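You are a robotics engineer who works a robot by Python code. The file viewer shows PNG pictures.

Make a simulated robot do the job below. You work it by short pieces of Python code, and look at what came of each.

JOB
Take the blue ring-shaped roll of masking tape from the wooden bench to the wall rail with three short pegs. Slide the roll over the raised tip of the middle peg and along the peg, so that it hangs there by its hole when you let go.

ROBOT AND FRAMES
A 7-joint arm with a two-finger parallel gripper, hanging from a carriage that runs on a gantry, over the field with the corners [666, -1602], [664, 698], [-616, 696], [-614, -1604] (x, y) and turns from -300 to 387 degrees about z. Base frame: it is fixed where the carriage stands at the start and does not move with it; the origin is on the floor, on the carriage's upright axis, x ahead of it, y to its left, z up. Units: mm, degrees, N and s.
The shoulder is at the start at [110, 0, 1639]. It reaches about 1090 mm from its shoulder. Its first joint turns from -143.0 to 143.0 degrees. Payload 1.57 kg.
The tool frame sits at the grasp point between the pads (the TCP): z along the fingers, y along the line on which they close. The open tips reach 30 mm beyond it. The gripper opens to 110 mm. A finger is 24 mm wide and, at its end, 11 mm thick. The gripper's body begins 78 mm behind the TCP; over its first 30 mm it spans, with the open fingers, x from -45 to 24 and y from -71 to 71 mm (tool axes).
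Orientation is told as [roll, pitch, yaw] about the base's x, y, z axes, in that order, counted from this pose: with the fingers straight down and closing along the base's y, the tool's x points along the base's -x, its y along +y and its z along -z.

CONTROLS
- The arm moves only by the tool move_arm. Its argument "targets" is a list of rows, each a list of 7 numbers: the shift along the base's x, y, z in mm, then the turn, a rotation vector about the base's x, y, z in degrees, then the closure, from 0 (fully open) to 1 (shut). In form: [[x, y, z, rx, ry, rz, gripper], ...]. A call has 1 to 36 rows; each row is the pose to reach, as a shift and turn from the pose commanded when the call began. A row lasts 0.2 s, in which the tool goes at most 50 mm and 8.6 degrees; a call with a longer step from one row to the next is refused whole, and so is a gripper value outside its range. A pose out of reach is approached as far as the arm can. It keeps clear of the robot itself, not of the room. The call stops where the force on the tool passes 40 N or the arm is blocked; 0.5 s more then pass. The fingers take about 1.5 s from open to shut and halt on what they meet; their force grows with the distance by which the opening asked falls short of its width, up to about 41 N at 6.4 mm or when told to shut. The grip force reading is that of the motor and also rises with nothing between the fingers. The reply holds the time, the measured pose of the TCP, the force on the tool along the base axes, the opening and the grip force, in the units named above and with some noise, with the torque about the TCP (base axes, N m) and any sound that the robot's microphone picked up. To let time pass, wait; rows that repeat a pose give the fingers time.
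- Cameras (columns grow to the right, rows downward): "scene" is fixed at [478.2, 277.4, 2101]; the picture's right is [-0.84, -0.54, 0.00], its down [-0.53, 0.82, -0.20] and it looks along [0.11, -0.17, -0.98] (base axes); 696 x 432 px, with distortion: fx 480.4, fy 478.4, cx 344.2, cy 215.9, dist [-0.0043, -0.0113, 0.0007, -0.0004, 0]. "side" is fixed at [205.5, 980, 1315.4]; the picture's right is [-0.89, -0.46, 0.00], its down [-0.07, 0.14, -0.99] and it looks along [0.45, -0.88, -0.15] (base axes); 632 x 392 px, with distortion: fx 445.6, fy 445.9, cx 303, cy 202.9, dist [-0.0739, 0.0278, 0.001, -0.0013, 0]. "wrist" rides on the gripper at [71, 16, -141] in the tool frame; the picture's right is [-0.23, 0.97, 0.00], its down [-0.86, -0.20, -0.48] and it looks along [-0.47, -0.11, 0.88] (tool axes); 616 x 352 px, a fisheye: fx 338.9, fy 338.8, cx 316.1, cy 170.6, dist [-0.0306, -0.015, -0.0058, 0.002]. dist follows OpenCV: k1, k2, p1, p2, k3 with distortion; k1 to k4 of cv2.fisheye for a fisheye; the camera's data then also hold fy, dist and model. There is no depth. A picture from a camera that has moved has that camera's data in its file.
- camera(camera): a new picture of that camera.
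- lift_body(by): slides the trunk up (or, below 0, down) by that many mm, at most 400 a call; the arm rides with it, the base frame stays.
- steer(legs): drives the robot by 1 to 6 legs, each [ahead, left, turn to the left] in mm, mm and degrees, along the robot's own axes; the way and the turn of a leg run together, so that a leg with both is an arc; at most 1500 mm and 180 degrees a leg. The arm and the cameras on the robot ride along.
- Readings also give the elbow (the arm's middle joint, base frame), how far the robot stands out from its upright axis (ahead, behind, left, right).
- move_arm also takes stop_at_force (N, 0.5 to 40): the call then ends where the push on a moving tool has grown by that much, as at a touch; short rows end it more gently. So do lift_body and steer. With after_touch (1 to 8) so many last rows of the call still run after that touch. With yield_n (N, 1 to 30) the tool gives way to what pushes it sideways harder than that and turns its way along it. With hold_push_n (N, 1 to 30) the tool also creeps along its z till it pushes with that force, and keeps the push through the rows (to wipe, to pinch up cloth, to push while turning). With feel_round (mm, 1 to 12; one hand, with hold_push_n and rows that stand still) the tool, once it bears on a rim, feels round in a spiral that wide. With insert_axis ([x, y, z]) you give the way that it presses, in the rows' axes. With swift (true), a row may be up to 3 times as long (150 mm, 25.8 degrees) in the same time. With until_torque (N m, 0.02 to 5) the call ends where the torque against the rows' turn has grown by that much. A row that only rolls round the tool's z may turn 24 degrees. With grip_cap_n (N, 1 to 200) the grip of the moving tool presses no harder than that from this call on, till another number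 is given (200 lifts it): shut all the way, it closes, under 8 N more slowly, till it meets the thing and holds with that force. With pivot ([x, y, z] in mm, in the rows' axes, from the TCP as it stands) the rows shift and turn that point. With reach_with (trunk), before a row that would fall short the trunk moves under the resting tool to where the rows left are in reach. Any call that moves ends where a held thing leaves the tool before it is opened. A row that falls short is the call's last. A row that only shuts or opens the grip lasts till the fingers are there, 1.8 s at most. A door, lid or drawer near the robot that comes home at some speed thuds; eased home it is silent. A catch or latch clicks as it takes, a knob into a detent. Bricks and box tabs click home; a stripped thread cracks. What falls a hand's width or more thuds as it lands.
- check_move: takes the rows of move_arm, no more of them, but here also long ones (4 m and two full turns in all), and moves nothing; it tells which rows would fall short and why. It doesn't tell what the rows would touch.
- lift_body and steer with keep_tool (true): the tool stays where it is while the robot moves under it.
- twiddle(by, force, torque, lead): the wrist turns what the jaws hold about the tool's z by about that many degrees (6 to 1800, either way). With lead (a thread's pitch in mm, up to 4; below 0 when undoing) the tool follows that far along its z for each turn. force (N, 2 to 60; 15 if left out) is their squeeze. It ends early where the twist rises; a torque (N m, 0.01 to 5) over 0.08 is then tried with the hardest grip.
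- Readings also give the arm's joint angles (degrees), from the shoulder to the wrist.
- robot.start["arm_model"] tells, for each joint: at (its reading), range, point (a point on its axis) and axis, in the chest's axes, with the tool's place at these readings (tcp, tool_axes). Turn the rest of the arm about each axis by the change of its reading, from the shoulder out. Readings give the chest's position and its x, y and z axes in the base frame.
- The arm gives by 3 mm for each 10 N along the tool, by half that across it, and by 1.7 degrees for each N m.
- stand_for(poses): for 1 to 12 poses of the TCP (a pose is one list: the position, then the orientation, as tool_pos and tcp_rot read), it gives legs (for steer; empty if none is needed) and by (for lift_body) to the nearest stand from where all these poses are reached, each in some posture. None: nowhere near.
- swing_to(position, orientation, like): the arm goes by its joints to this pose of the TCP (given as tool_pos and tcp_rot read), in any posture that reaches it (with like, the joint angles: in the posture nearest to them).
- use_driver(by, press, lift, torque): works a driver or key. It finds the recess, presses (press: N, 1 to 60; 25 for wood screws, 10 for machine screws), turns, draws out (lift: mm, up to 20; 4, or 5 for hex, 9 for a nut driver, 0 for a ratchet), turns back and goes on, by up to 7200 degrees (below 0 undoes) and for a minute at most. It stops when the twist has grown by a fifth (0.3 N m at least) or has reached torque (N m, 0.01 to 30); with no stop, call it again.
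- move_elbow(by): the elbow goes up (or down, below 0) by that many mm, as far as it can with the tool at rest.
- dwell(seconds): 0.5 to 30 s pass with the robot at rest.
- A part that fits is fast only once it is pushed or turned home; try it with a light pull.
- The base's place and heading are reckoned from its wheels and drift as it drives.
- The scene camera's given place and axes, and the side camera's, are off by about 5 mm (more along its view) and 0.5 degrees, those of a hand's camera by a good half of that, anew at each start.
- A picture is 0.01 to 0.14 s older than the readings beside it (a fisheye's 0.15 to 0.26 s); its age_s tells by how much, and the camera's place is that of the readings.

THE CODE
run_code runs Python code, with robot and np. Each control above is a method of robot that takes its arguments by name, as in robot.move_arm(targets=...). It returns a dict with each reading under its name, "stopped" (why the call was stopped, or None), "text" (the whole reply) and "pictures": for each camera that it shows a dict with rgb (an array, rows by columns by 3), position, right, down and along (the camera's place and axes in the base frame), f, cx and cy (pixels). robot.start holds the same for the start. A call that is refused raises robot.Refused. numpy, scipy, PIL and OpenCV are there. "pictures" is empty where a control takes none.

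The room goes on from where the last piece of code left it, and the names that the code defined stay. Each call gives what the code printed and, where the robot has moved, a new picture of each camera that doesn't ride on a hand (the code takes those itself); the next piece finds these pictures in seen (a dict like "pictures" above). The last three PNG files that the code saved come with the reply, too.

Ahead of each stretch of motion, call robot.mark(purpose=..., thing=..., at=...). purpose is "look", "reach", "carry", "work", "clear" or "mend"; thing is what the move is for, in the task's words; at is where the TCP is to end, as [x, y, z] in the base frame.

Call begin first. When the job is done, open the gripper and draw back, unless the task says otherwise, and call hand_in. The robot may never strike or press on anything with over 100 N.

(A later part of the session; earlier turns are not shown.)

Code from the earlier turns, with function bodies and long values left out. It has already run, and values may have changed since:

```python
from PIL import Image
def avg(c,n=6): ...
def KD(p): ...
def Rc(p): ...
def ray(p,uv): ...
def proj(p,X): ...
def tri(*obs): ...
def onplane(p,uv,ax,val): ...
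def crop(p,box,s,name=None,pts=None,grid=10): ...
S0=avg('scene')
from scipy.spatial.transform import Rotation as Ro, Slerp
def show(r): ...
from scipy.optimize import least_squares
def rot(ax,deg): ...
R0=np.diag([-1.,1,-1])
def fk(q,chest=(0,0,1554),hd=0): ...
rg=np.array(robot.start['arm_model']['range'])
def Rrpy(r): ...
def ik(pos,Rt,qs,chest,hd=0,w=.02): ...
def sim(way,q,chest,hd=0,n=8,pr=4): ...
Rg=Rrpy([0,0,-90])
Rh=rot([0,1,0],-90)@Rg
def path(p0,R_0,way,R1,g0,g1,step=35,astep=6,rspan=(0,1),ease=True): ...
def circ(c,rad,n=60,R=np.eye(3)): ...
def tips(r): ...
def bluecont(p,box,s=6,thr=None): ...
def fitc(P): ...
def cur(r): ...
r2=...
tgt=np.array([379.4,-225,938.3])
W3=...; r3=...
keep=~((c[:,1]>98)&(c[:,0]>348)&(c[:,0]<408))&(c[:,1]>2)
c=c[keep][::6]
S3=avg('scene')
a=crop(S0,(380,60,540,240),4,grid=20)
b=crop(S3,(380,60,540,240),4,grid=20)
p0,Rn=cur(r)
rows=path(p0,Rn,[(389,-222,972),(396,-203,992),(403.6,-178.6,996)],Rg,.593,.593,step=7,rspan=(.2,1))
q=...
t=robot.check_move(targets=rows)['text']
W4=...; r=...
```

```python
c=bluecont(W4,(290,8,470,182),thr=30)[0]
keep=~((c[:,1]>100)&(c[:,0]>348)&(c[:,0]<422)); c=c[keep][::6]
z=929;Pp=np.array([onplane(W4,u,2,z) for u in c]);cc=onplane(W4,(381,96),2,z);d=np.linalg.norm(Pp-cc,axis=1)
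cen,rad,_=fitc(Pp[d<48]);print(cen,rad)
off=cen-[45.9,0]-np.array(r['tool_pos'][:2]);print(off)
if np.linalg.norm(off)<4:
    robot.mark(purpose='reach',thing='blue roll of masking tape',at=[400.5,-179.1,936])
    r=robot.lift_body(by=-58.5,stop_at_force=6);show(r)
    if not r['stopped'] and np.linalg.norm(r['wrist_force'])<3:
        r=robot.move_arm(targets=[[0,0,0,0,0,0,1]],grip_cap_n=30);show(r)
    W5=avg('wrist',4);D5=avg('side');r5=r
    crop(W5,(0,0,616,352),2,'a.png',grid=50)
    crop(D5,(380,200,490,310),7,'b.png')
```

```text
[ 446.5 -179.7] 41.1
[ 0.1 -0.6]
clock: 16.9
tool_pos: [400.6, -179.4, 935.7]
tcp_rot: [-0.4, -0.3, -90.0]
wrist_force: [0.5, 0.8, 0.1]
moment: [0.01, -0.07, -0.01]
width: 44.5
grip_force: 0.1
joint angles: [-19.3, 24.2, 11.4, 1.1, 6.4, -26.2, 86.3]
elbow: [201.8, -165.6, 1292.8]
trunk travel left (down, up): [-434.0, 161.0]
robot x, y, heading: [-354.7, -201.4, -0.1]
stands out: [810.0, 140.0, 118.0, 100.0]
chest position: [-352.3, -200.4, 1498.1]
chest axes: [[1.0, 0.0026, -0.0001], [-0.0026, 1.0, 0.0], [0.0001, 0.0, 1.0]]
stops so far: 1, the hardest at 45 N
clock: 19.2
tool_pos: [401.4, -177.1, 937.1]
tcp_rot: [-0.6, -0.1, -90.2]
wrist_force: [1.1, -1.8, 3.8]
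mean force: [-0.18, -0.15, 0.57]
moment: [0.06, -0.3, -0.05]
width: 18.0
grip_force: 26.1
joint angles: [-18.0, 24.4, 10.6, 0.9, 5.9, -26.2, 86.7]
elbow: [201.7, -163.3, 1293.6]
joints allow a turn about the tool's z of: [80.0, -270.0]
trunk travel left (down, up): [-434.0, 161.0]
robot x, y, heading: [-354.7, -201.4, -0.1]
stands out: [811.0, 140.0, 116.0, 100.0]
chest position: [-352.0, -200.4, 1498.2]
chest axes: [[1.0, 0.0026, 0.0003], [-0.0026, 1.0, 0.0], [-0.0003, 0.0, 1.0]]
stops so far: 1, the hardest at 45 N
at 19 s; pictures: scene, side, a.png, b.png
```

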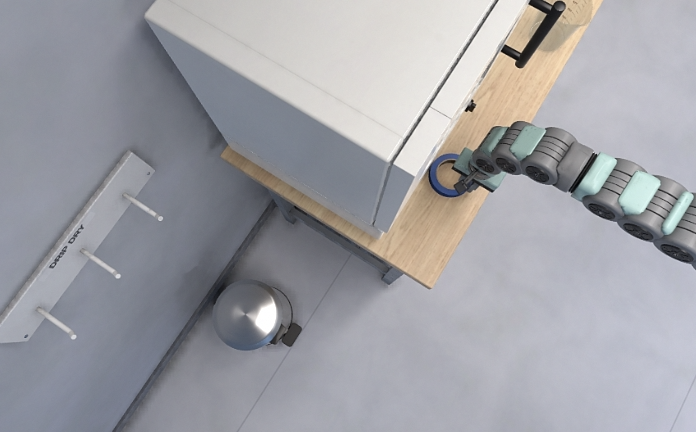

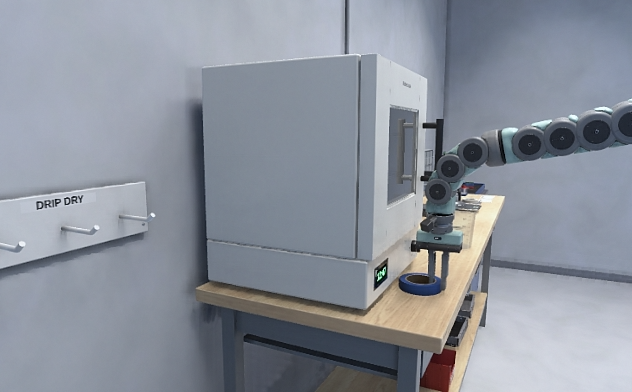

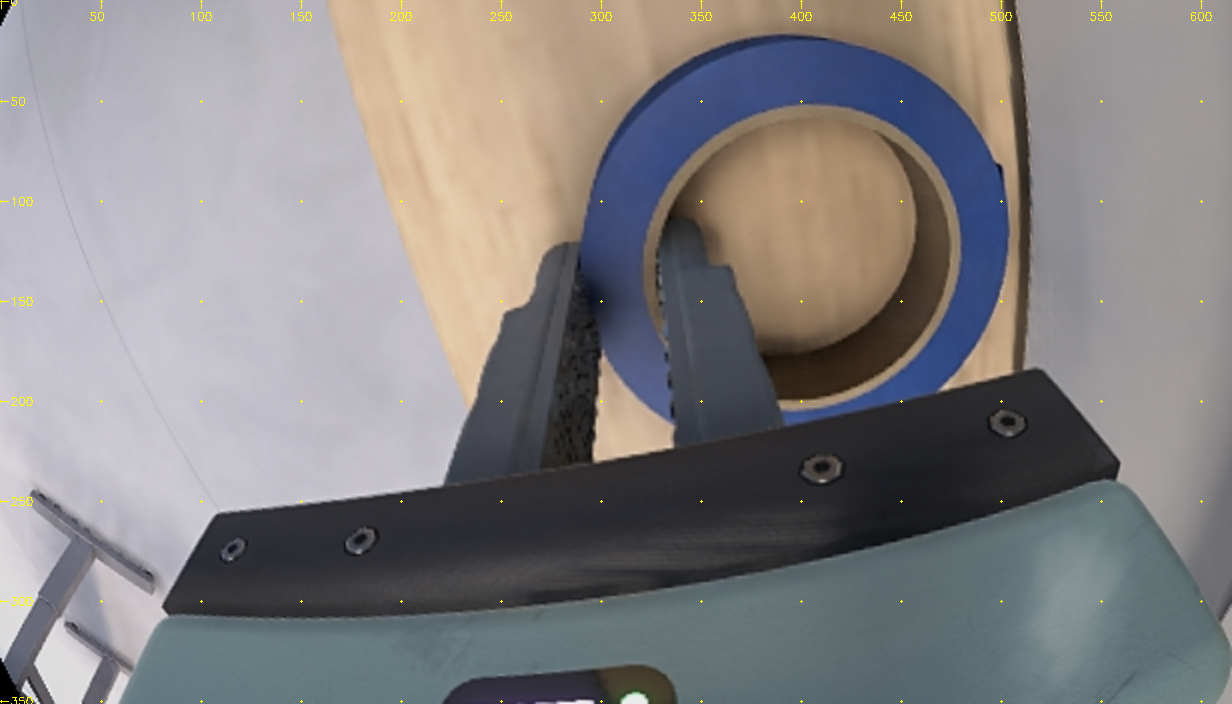

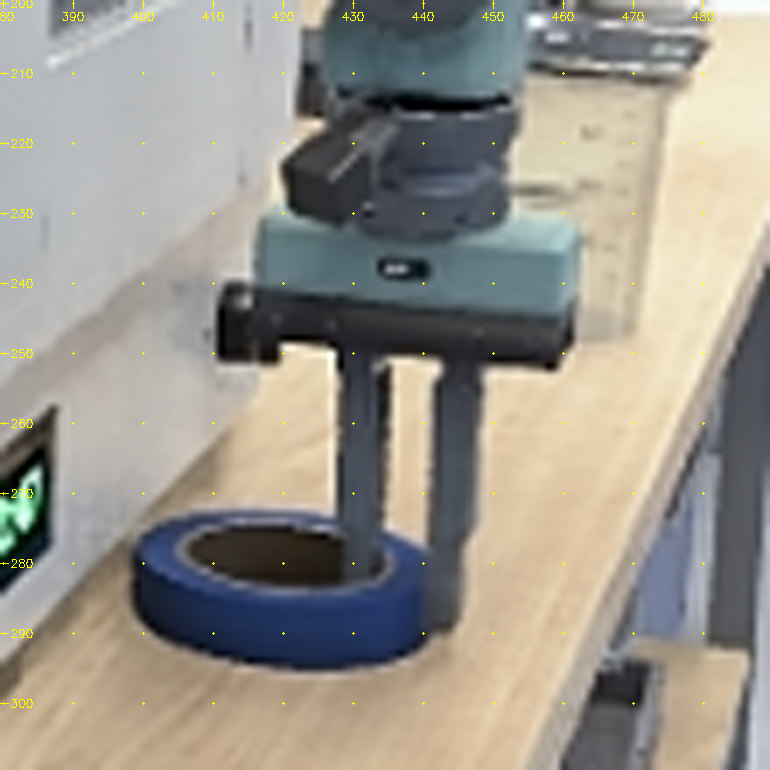

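```python
robot.mark(purpose='carry',thing='blue roll of masking tape',at=[401,-178,977])
r=robot.lift_body(by=40);show(r)
W6=avg('wrist',4);r6=r
crop(W6,(0,0,616,352),2,'a.png',grid=50)
qa=np.array(r['joint angles']);cz=r['chest position'][2]
for j4 in(6,9,12,15):
    f=lambda x:[fk([0,x[0],0,j4,0,(90-3*x[0]-4*j4)/3,90],(0,0,cz))[0][2]-1092]
    j2=least_squares(f,[12]).x[0];qb=np.array([0,j2,0,j4,0,(90-3*j2-4*j4)/3,90])
    print(qb.round(1),np.abs(fk(qb,(0,0,cz))[1]-Rh).max().round(3))
    print('  ',[fk(qa+(qb-qa)*t,(0,0,cz))[0].round().tolist() for t in np.linspace(0,1,6)])
print(Ro.from_matrix(Rh@R0.T).as_euler('xyz',degrees=True))
```

```text
clock: 20.4
tool_pos: [399.8, -177.7, 975.6]
tcp_rot: [-0.7, -0.1, -90.0]
wrist_force: [0.4, -0.2, -1.7]
moment: [0.07, 0.01, 0.0]
width: 17.6
grip_force: 24.6
joint angles: [-19.7, 24.5, 11.7, 0.9, 6.4, -26.3, 86.1]
elbow: [204.0, -161.3, 1333.0]
trunk travel left (down, up): [-474.0, 121.0]
robot x, y, heading: [-354.7, -201.4, -0.0]
stands out: [810.0, 140.0, 120.0, 100.0]
chest position: [-352.6, -199.6, 1534.7]
chest axes: [[1.0, 0.0028, 0.0], [-0.0028, 1.0, -0.0001], [0.0, 0.0001, 1.0]]
stops so far: 1, the hardest at 45 N
[ 0.  14.6  0.   6.   0.   7.4 90. ] 0.0
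   [[754.0, 20.0, 978.0], [827.0, -2.0, 959.0], [887.0, -11.0, 964.0], [927.0, -10.0, 990.0], [942.0, -4.0, 1035.0], [929.0, 0.0, 1092.0]]
[ 0.  12.4  0.   9.   0.   5.6 90. ] 0.0
   [[754.0, 20.0, 978.0], [826.0, -3.0, 958.0], [883.0, -11.0, 962.0], [919.0, -8.0, 988.0], [928.0, -2.0, 1033.0], [909.0, 0.0, 1092.0]]
[ 0.  10.2  0.  12.   0.   3.8 90. ] 0.0
   [[754.0, 20.0, 978.0], [824.0, -5.0, 956.0], [878.0, -12.0, 959.0], [908.0, -7.0, 984.0], [911.0, 0.0, 1030.0], [884.0, 0.0, 1092.0]]
[ 0.   7.7  0.  15.   0.   2.3 90. ] 0.0
   [[754.0, 20.0, 978.0], [822.0, -7.0, 954.0], [871.0, -12.0, 954.0], [894.0, -5.0, 979.0], [888.0, 3.0, 1026.0], [853.0, 0.0, 1092.0]]
[ 90.   0. -90.]
at 20 s; pictures: scene, side, a.png
```

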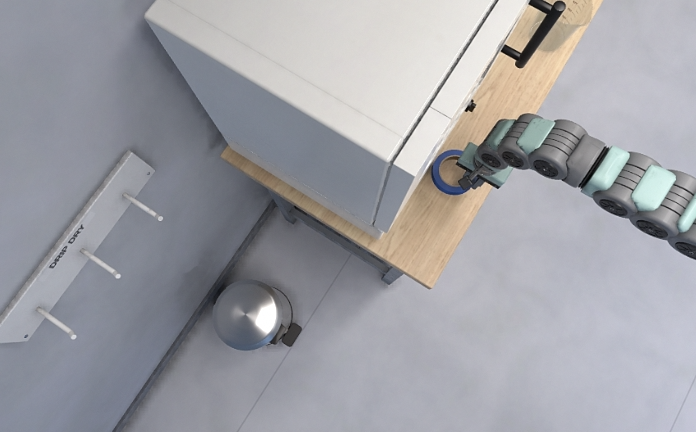

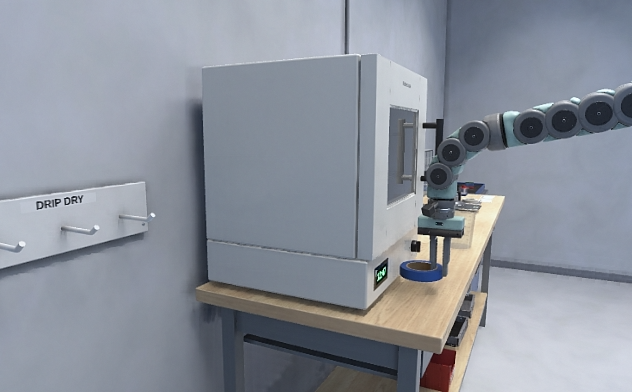

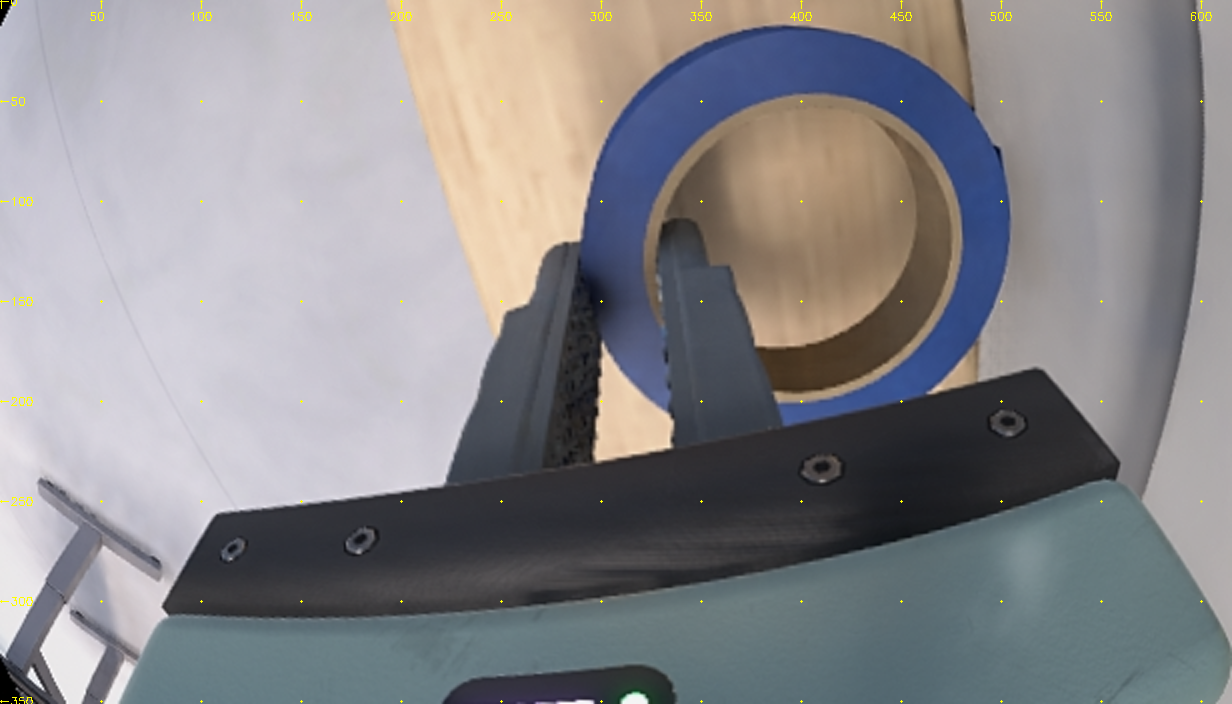

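```python
robot.mark(purpose='carry',thing='blue roll of masking tape',at=[745,448,1092])
r=robot.steer(legs=[[-40,350,0],[254,298,0]]);show(r)
W7=avg('wrist',2);r7=r
crop(W7,(0,0,616,352),2,'a.png',grid=50)
```

```text
clock: 25.0
tool_pos: [612.2, 474.5, 974.7]
tcp_rot: [-0.6, -0.1, -89.9]
wrist_force: [0.4, 0.4, -1.3]
moment: [0.01, 0.03, 0.0]
width: 17.6
grip_force: 24.2
joint angles: [-20.5, 24.4, 12.2, 0.9, 6.8, -26.3, 85.8]
elbow: [414.0, 488.1, 1333.0]
trunk travel left (down, up): [-473.0, 122.0]
robot x, y, heading: [-140.3, 449.0, 0.3]
stands out: [809.0, 140.0, 122.0, 100.0]
chest position: [-139.8, 449.1, 1534.8]
chest axes: [[1.0, 0.0057, -0.0001], [-0.0057, 1.0, 0.0], [0.0001, 0.0, 1.0]]
stops so far: 1, the hardest at 45 N
at 25 s; pictures: scene, side, a.png
```

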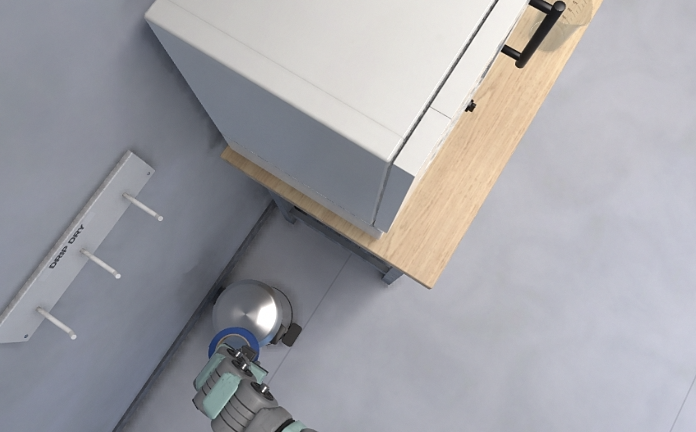

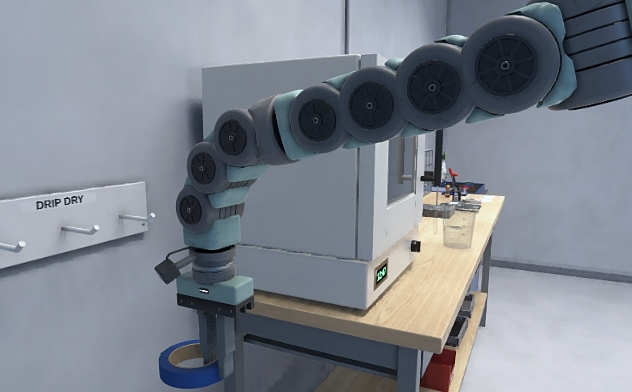

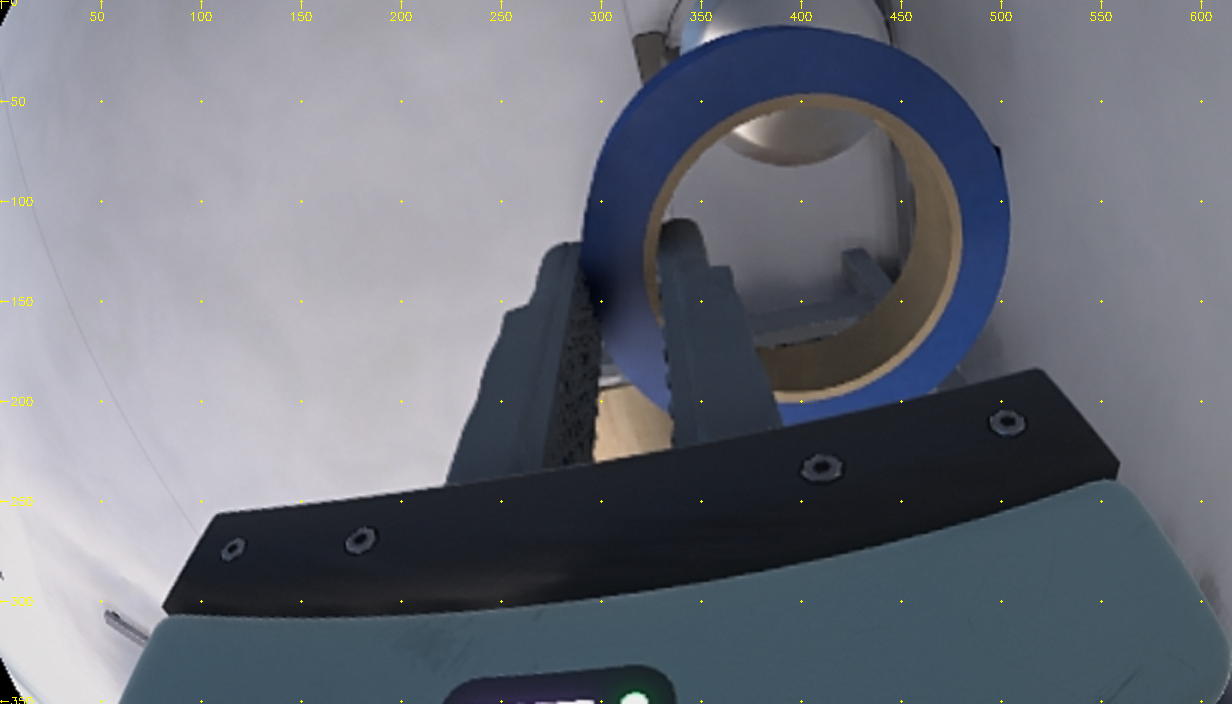

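```python
robot.mark(purpose='carry',thing='blue roll of masking tape',at=[742,446,1085])
r=robot.swing_to(position=[742,446,1085],orientation=[90,0,-90],like=[0,10,0,12,0,4,90]);show(r)
W8=avg('wrist',4);S8=avg('scene');D8=avg('side');r8=r
crop(W8,(0,0,616,352),2,'a.png',grid=50,pts=proj(W8,[[897,448,1144.5],[995,448,1132.5],[897,310,1144.5]]))
crop(D8,(40,170,260,330),6,'b.png',pts=proj(D8,tips(r)))
crop(S8,(60,220,260,400),6,'c.png',pts=proj(S8,tips(r)))
```

```text
Traceback (most recent call last):
  File "code18", line 3, in <module>
    r=robot.swing_to(position=[742,446,1085],orientation=[90,0,-90],like=[0,10,0,12,0,4,90]);show(r)
Refused: it found no way there; nothing moved
at 25 s; pictures: scene, side
```

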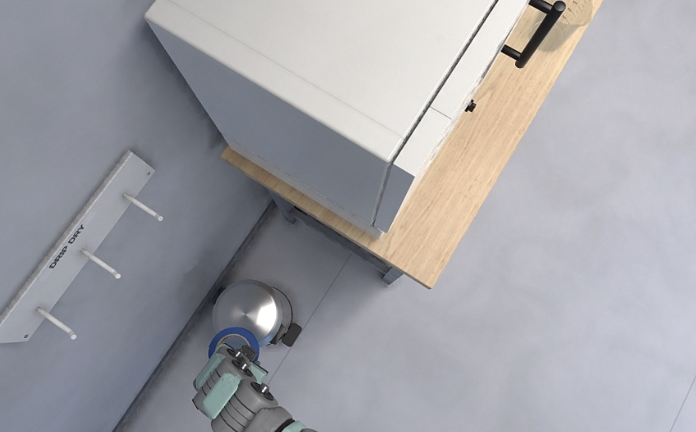

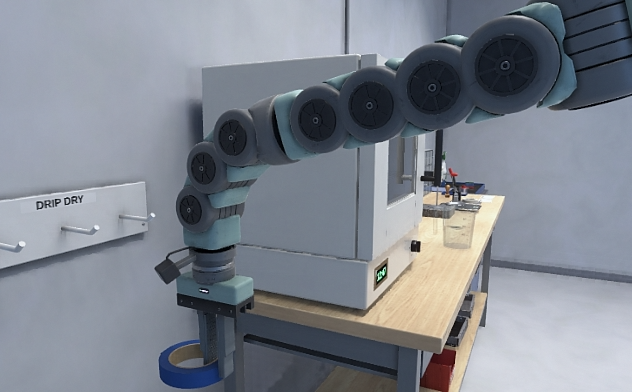

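```python
p0,Rn=cur(r);qa=np.array(r['joint angles']);ch=r['chest position'];hd=.33
def jrows(qb,n):
    pa,Ra,_=fk(qa,ch,hd);rows=[]
    for k in range(1,n+1):
        t=k/n;t=t-.4*np.sin(2*np.pi*t)/(2*np.pi)
        p,R,_=fk(qa+(qb-qa)*t,ch,hd)
        rows.append([float(v) for v in np.r_[p-pa+(pa-p0)*t,np.degrees(Ro.from_matrix(R@Ra.T).as_rotvec()),1]])
    return rows
def simrows(rows,W):
    q=qa.copy()
    for k,rw in enumerate(rows):
        pos=p0+rw[:3];Rt=Ro.from_rotvec(np.radians(rw[3:6])).as_matrix()@Rn;qs=q.copy()
        def f(q):
            p,R,_=fk(q,ch,hd); return np.r_[p-pos,5*np.degrees(Ro.from_matrix(R@Rt.T).as_rotvec()),.02*W*(q-qs)]
        s=least_squares(f,np.clip(qs,rg[:,0]+.01,rg[:,1]-.01),bounds=(rg[:,0],rg[:,1]));q=s.x
        if k%3==2: print('  ',pos.round(),q.round(1),np.linalg.norm(s.fun[:6]).round(1))
np.set_printoptions(suppress=True)
for x in(742,770):
    qb,e=ik(np.array([x,446,1085.]),Rh,np.array([0,10,0,12,0,4,90.]),ch,hd);print(qb.round(1),e)
    rows=jrows(qb,24);print(robot.check_move(targets=rows)['text'])
    simrows(rows,np.ones(7));print();simrows(rows,np.array([1,3,2,4,1,3,1]))
```

```text
[-0.2 10.2  0.5 11.6 -0.3  4.4 91.2] 0.0011464119148411537
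every row is in reach
   [642. 461. 963.] [-17.9  23.5  10.6   1.4   5.6 -23.6  86.6] 0.0
   [679. 448. 953.] [-16.7  22.3  10.    2.    5.1 -19.9  86.7] 0.0
   [720. 438. 951.] [-15.9  20.3   9.6   3.3   5.8 -15.3  86.6] 0.0
   [755. 437. 964.] [-14.7  17.7   9.    5.2   7.6 -10.3  86.7] 0.0
   [770. 441. 993.] [-13.2  15.1   8.2   7.3   9.4  -5.3  87.3] 0.0
   [ 768.  446. 1028.] [-14.   12.9   8.6   8.8  10.2  -0.8  90.5] 0.0
   [ 756.  447. 1059.] [-23.5  11.2  13.7   8.8  26.8   3.1  85.5] 0.0
   [ 742.  446. 1085.] [-21.9   9.9  12.8  10.1  30.9   5.4  82.4] 0.0

   [642. 461. 963.] [-17.8  23.4  10.5   1.5   5.6 -23.6  86.7] 0.0
   [679. 448. 953.] [-16.4  22.1   9.8   2.3   5.  -20.1  86.9] 0.0
   [720. 438. 951.] [-15.6  20.2   9.4   3.4   5.6 -15.4  86.8] 0.0
   [755. 437. 964.] [-15.2  17.7   9.3   5.1   8.1 -10.2  86.5] 0.0
   [770. 441. 993.] [-14.5  15.1   8.9   7.1  11.1  -5.1  86.6] 0.0
   [ 768.  446. 1028.] [-15.2  12.9   9.3   8.7  12.4  -0.8  89.4] 0.0
   [ 756.  447. 1059.] [-20.3  11.2  12.    9.3  25.5   2.9  83.8] 0.0
   [ 742.  446. 1085.] [-19.4   9.9  11.4  10.4  28.4   5.2  82.4] 0.0
[ 0.2 12.7  0.3  8.2 -0.8  6.3 91.2] 0.00797951297144144
every row is in reach
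   [643. 462. 963.] [-17.7  23.5  10.4   1.4   5.6 -23.5  86.7] 0.0
   [680. 449. 955.] [-16.1  22.6   9.6   1.7   4.8 -19.7  87. ] 0.0
   [724. 439. 954.] [-14.8  21.1   8.9   2.2   4.9 -14.7  86.9] 0.0
   [763. 436. 968.] [-13.3  19.1   8.1   3.5   6.3  -9.3  86.7] 0.0
   [785. 439. 996.] [-10.7  16.8   6.6   5.2   8.1  -4.   85.9] 0.0
   [ 788.  443. 1030.] [-1.8 14.9  1.5  6.8  6.3  0.3 83. ] 0.0
   [ 781.  446. 1060.] [ 1.3 13.7 -0.3  7.6 -2.5  3.7 90.7] 0.0
   [ 770.  446. 1085.] [ 1.5 12.7 -0.4  8.2 -2.2  6.3 91.6] 0.0

   [643. 462. 963.] [-17.6  23.5  10.4   1.5   5.6 -23.6  86.8] 0.0
   [680. 449. 955.] [-15.5  22.3   9.2   2.2   4.6 -20.1  87.3] 0.0
   [724. 439. 954.] [-13.3  20.8   8.    2.9   3.9 -15.2  87.7] 0.0
   [763. 436. 968.] [-11.7  18.9   7.2   4.    4.6  -9.6  87.7] 0.0
   [785. 439. 996.] [-9.8 16.8  6.1  5.3  6.8 -4.1 86.7] 0.0
   [ 788.  443. 1030.] [-2.  14.9  1.5  6.8  5.6  0.3 83.9] 0.0
   [ 781.  446. 1060.] [-0.  13.7  0.4  7.6 -1.6  3.7 91. ] 0.0
   [ 770.  446. 1085.] [ 0.2 12.7  0.3  8.2 -1.1  6.3 91.6] 0.0
at 25 s; pictures: scene, side
```

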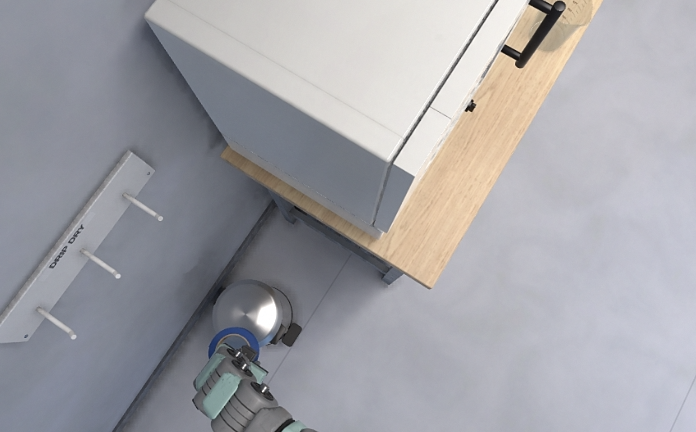

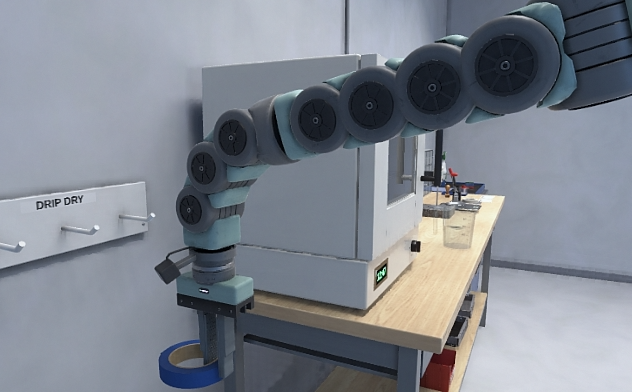

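```python
qb,e=ik(np.array([755,446,1085.]),Rh,np.array([0,11,0,10,0,5,90.]),ch,hd)
rows=jrows(qb,24);t=robot.check_move(targets=rows)['text'];print(t)
if 'every row' in t:
    robot.mark(purpose='carry',thing='blue roll of masking tape',at=[755,446,1085])
    r=robot.move_arm(targets=rows);show(r)
    W8=avg('wrist',4);S8=avg('scene');D8=avg('side');r8=r
    crop(W8,(0,0,616,352),2,'a.png',grid=50,pts=proj(W8,[[897,448,1144.5],[995,448,1132.5],[897,310,1144.5]]))
    crop(D8,(40,170,260,330),6,'b.png',pts=proj(D8,tips(r)))
    crop(S8,(60,220,260,400),6,'c.png',pts=proj(S8,tips(r)))
```

```text
every row is in reach
clock: 30.2
tool_pos: [756.1, 445.7, 1086.7]
tcp_rot: [90.0, -0.2, -90.0]
wrist_force: [-0.4, -0.4, -0.3]
moment: [0.0, 0.05, 0.0]
width: 17.6
grip_force: 24.2
joint angles: [-10.1, 11.2, 6.3, 9.9, 12.2, 5.3, 88.6]
elbow: [276.3, 443.9, 1141.1]
joints allow a turn about the tool's z of: [80.0, -260.0]
trunk travel left (down, up): [-473.0, 122.0]
robot x, y, heading: [-140.1, 449.3, 0.3]
stands out: [925.0, 140.0, 100.0, 100.0]
chest position: [-139.5, 449.4, 1534.9]
chest axes: [[1.0, 0.0056, -0.0001], [-0.0056, 1.0, 0.0], [0.0001, 0.0, 1.0]]
stops so far: 1, the hardest at 45 N
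at 30 s; pictures: scene, side, a.png, b.png, c.png
```

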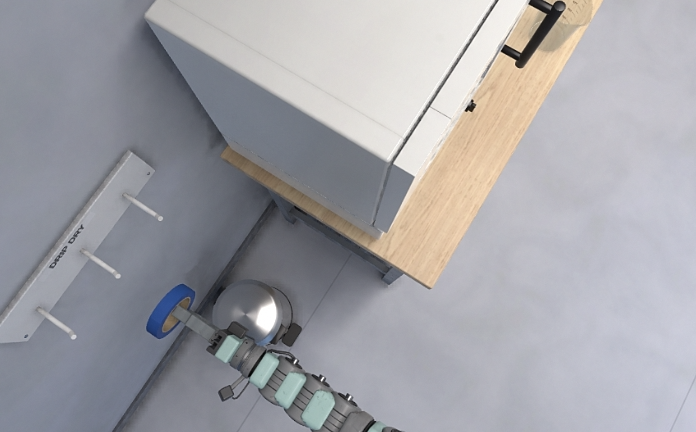

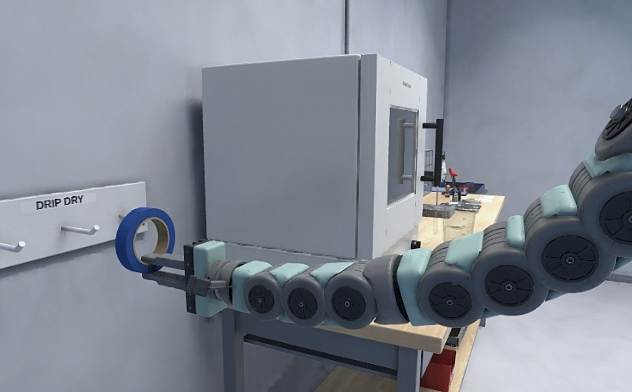

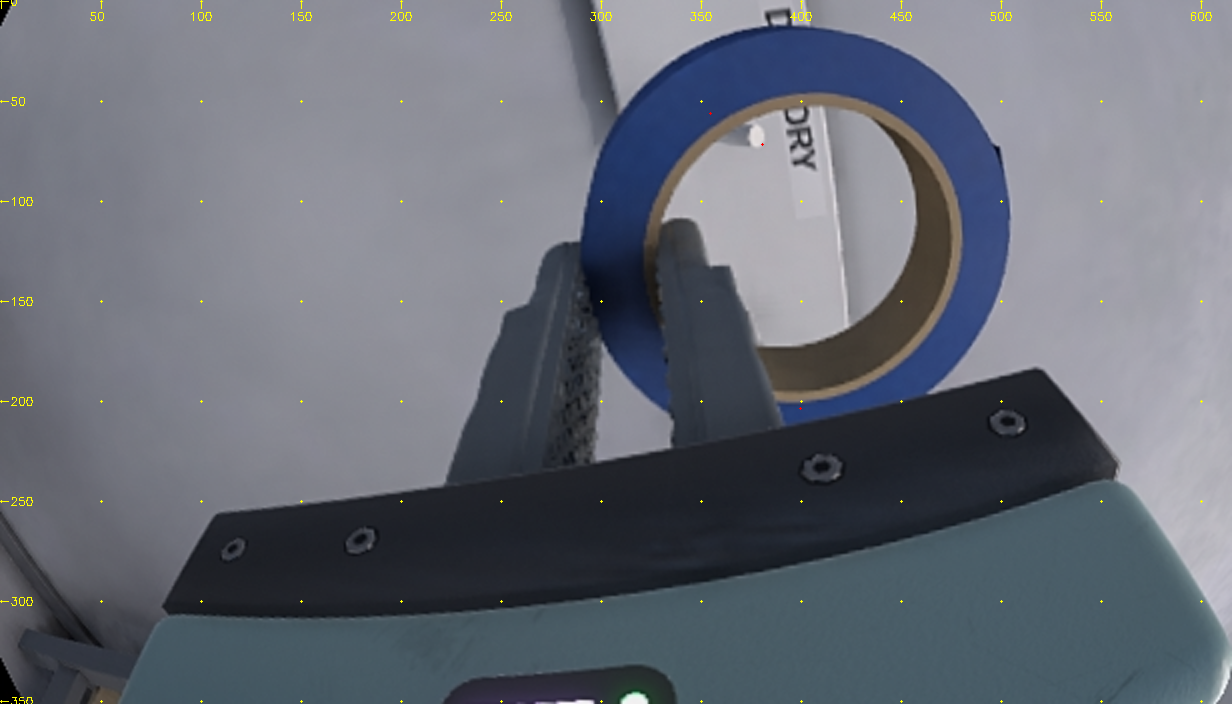

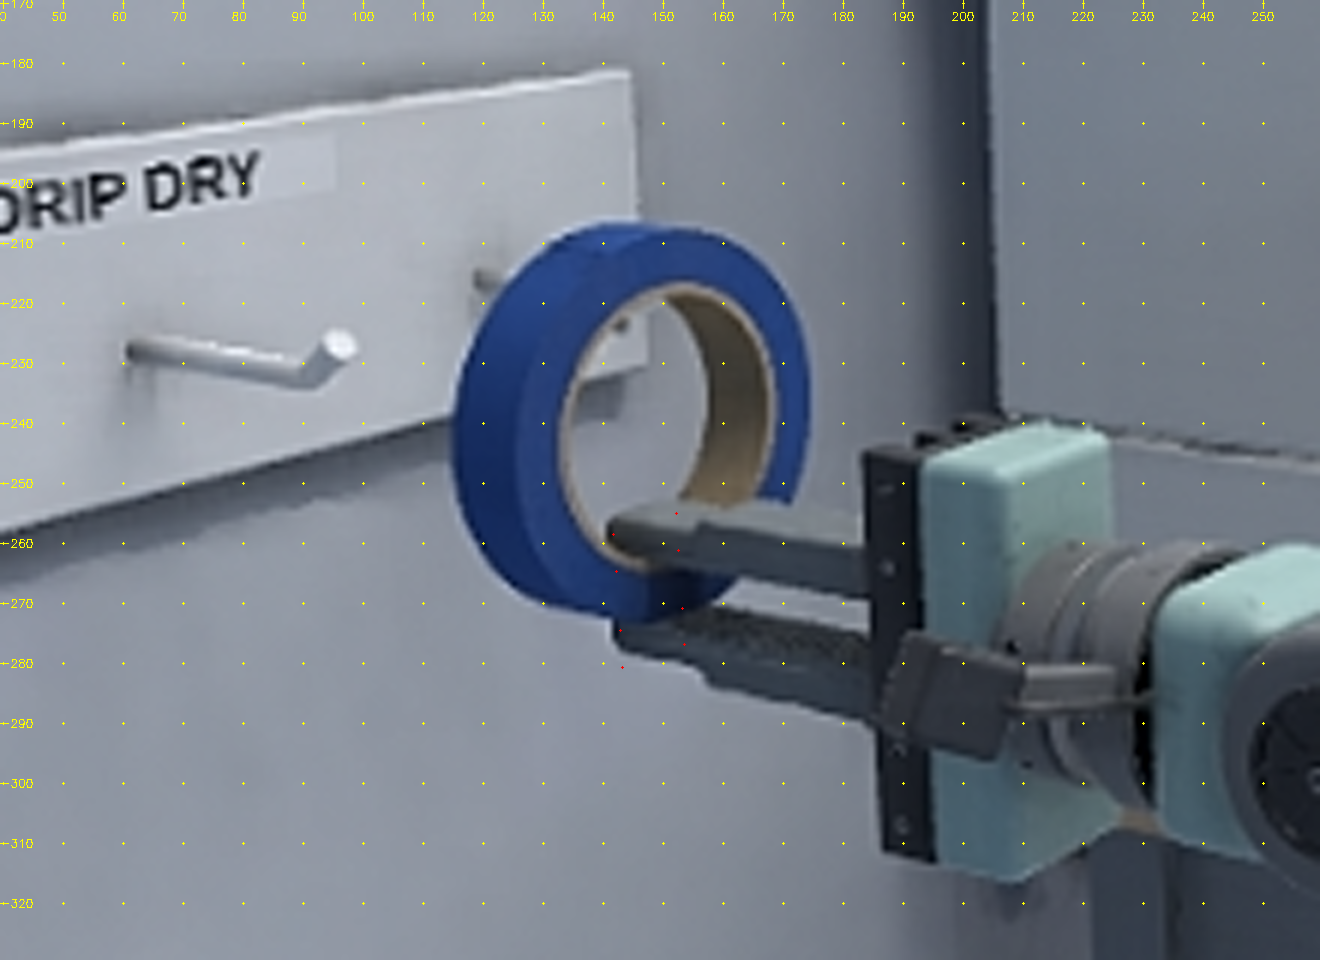

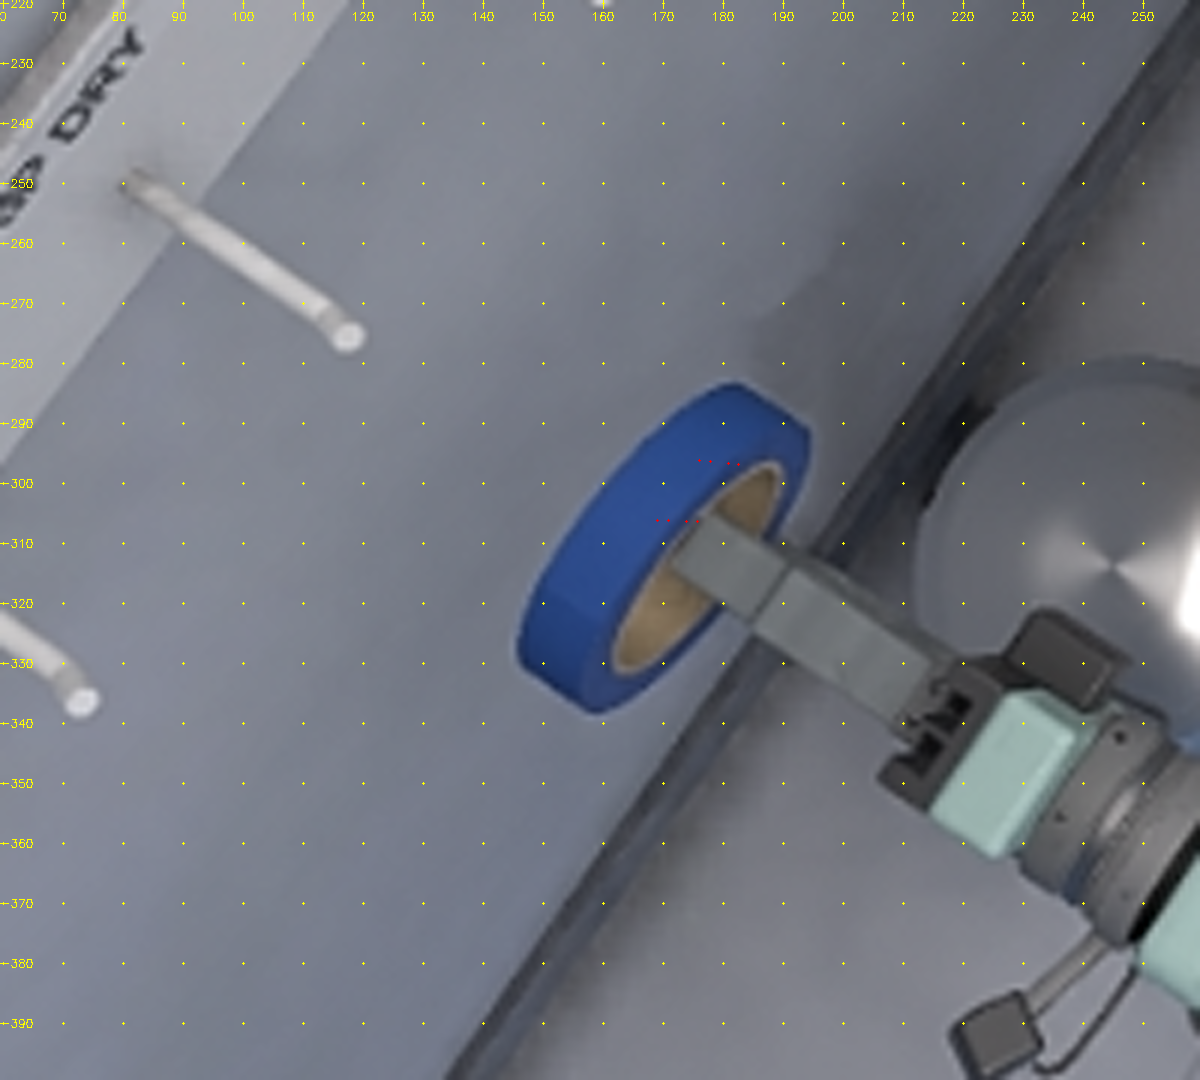

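```python
def fromcrop(pts,x0,y0,s): return (np.array(pts,float))/s-.5+[x0,y0]
def ringfit(obs,c0):
    def f(x):
        Rr=Ro.from_rotvec([0,x[3],x[4]]).as_matrix()@Rh;res=[]
        for p,uv,rad in obs:
            C=proj(p,circ(x[:3],rad,720,Rr));res+=list(np.min(np.linalg.norm(uv[:,None]-C[None],axis=2),1))
        return np.array(res)
    s=least_squares(f,np.r_[c0,0,0],x_scale=[1,1,1,.01,.01],diff_step=None,loss='soft_l1');return s.x,np.std(s.fun)
cS=bluecont(S8,(140,278,200,343),thr=28);cD=bluecont(D8,(110,200,180,280),thr=30)
iS=cS[1][::4] if len(cS)>1 else None
allD=np.concatenate(cD)[::4];allS=np.concatenate(cS)[::4]
c0=tri((S8,(175.8,314.2)),(D8,(150.6,240.5)));print('near face centre',c0)
def near(p,pts,c,rad,tol):
    C=proj(p,circ(c,rad,360,Rh));return pts[np.min(np.linalg.norm(pts[:,None]-C[None],axis=2),1)<tol]
uS=near(S8,allS,c0[0],41.1,2);uD=near(D8,allD,c0[0],41.1,2.5)
x,sd=ringfit([(S8,uS,41.1),(D8,uD,41.1)],c0[0]);print(x[:3].round(1),np.degrees(x[3:]).round(1),sd)
tip=np.array([895.5,458.9,1150.9]);root=np.array([994.4,460.1,1139.2])
print('tip-hole',(tip-c0[0]).round(1),'root-hole',(root-c0[0]).round(1))
print('wrist tip',[onplane(W8,(377.3,67.3),0,xx).round(1) for xx in(890,895,900,905)])
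c=bluecont(W8,(285,8,512,215),thr=22);c=np.concatenate(c)[::6]
for xx in(763,766,769):
    Pp=np.array([onplane(W8,u,0,xx) for u in c]);d=np.linalg.norm(Pp[:,1:]-[448,1133],axis=1);k=(d>37)&(d<45)&((c[:,0]>400)|(c[:,1]<100))
    print(xx,fitc(Pp[k][:,1:]))
a=crop(S8,(135,275,205,345),10,pts=uS);b=crop(D8,(110,205,180,275),10,pts=uD);Image.fromarray(np.hstack([a,b])).save('a.png')
```

```text
near face centre (array([ 757.4,  458.7, 1140.7]), [3.0, 3.0])
[ 755.7  461.4 1140.9] [-0.   1.5] 0.5757141290798427
tip-hole [138.1   0.2  10.2] root-hole [237.    1.4  -1.5]
wrist tip [array([ 890. ,  454. , 1141.2]), array([ 895. ,  452.8, 1141.9]), array([ 900. ,  451.7, 1142.6]), array([ 905. ,  450.6, 1143.3])]
763 (array([ 450.1, 1132.7]), np.float64(40.7), np.float64(0.05))
766 (array([ 448.7, 1133.3]), np.float64(41.6), np.float64(0.05))
769 (array([ 447.4, 1133.9]), np.float64(42.4), np.float64(0.05))
at 30 s; pictures: a.png
```

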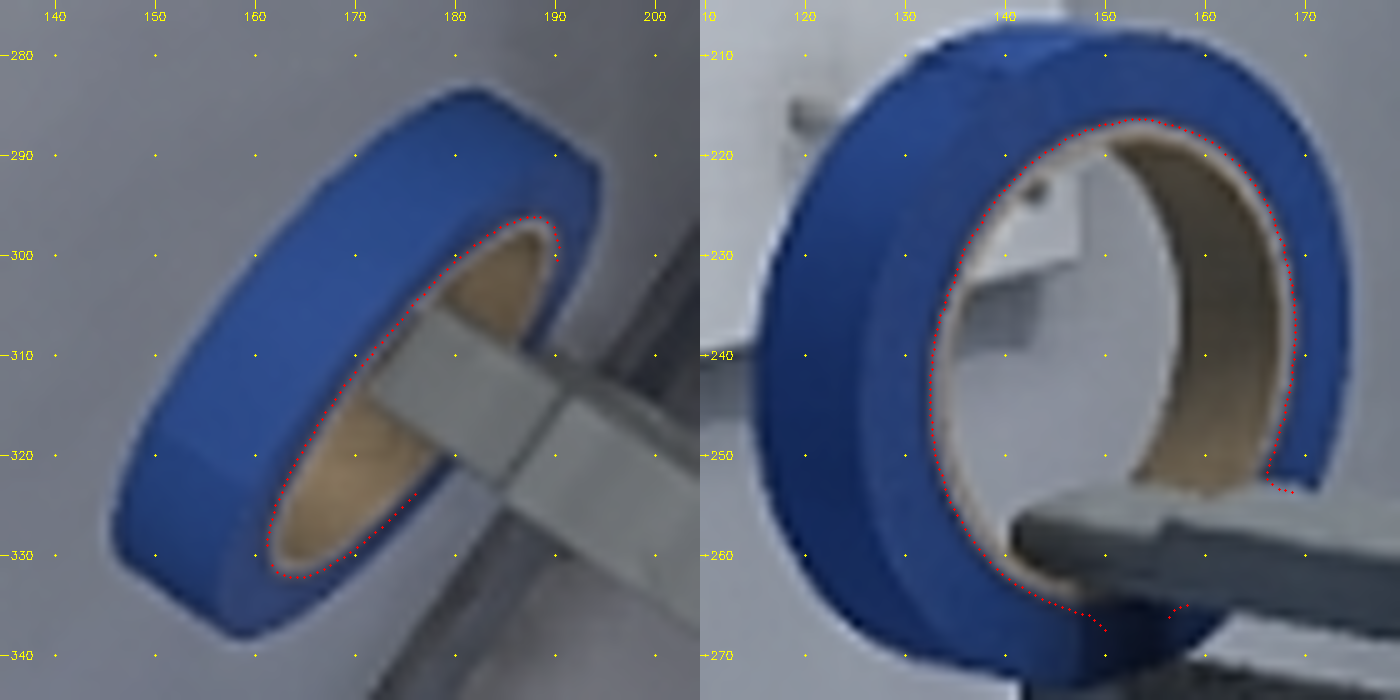

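```python
robot.mark(purpose='carry',thing='blue roll of masking tape onto the middle peg',at=[948,447,1087])
r=robot.steer(legs=[[192,0,0]],stop_at_force=6);show(r)
W9=avg('wrist',4);S9=avg('scene');D9=avg('side');r9=r
crop(W9,(250,0,560,240),4,'a.png',grid=20)
crop(D9,(20,170,180,310),7,'b.png')
crop(S9,(50,210,180,340),8,'c.png')
```

```text
clock: 34.5
tool_pos: [946.6, 447.4, 1086.4]
tcp_rot: [90.0, -0.2, -90.0]
wrist_force: [0.4, -0.1, -1.3]
moment: [0.02, 0.04, -0.02]
width: 17.6
grip_force: 24.3
joint angles: [-10.0, 11.2, 6.2, 9.9, 12.3, 5.2, 88.4]
elbow: [465.7, 443.2, 1136.4]
trunk travel left (down, up): [-473.0, 122.0]
robot x, y, heading: [49.3, 451.6, 0.4]
stands out: [925.0, 140.0, 100.0, 100.0]
chest position: [48.9, 451.1, 1534.7]
chest axes: [[1.0, 0.0064, 0.0], [-0.0064, 1.0, 0.0], [0.0, 0.0, 1.0]]
stops so far: 1, the hardest at 45 N
at 35 s; pictures: scene, side, a.png, b.png, c.png
```

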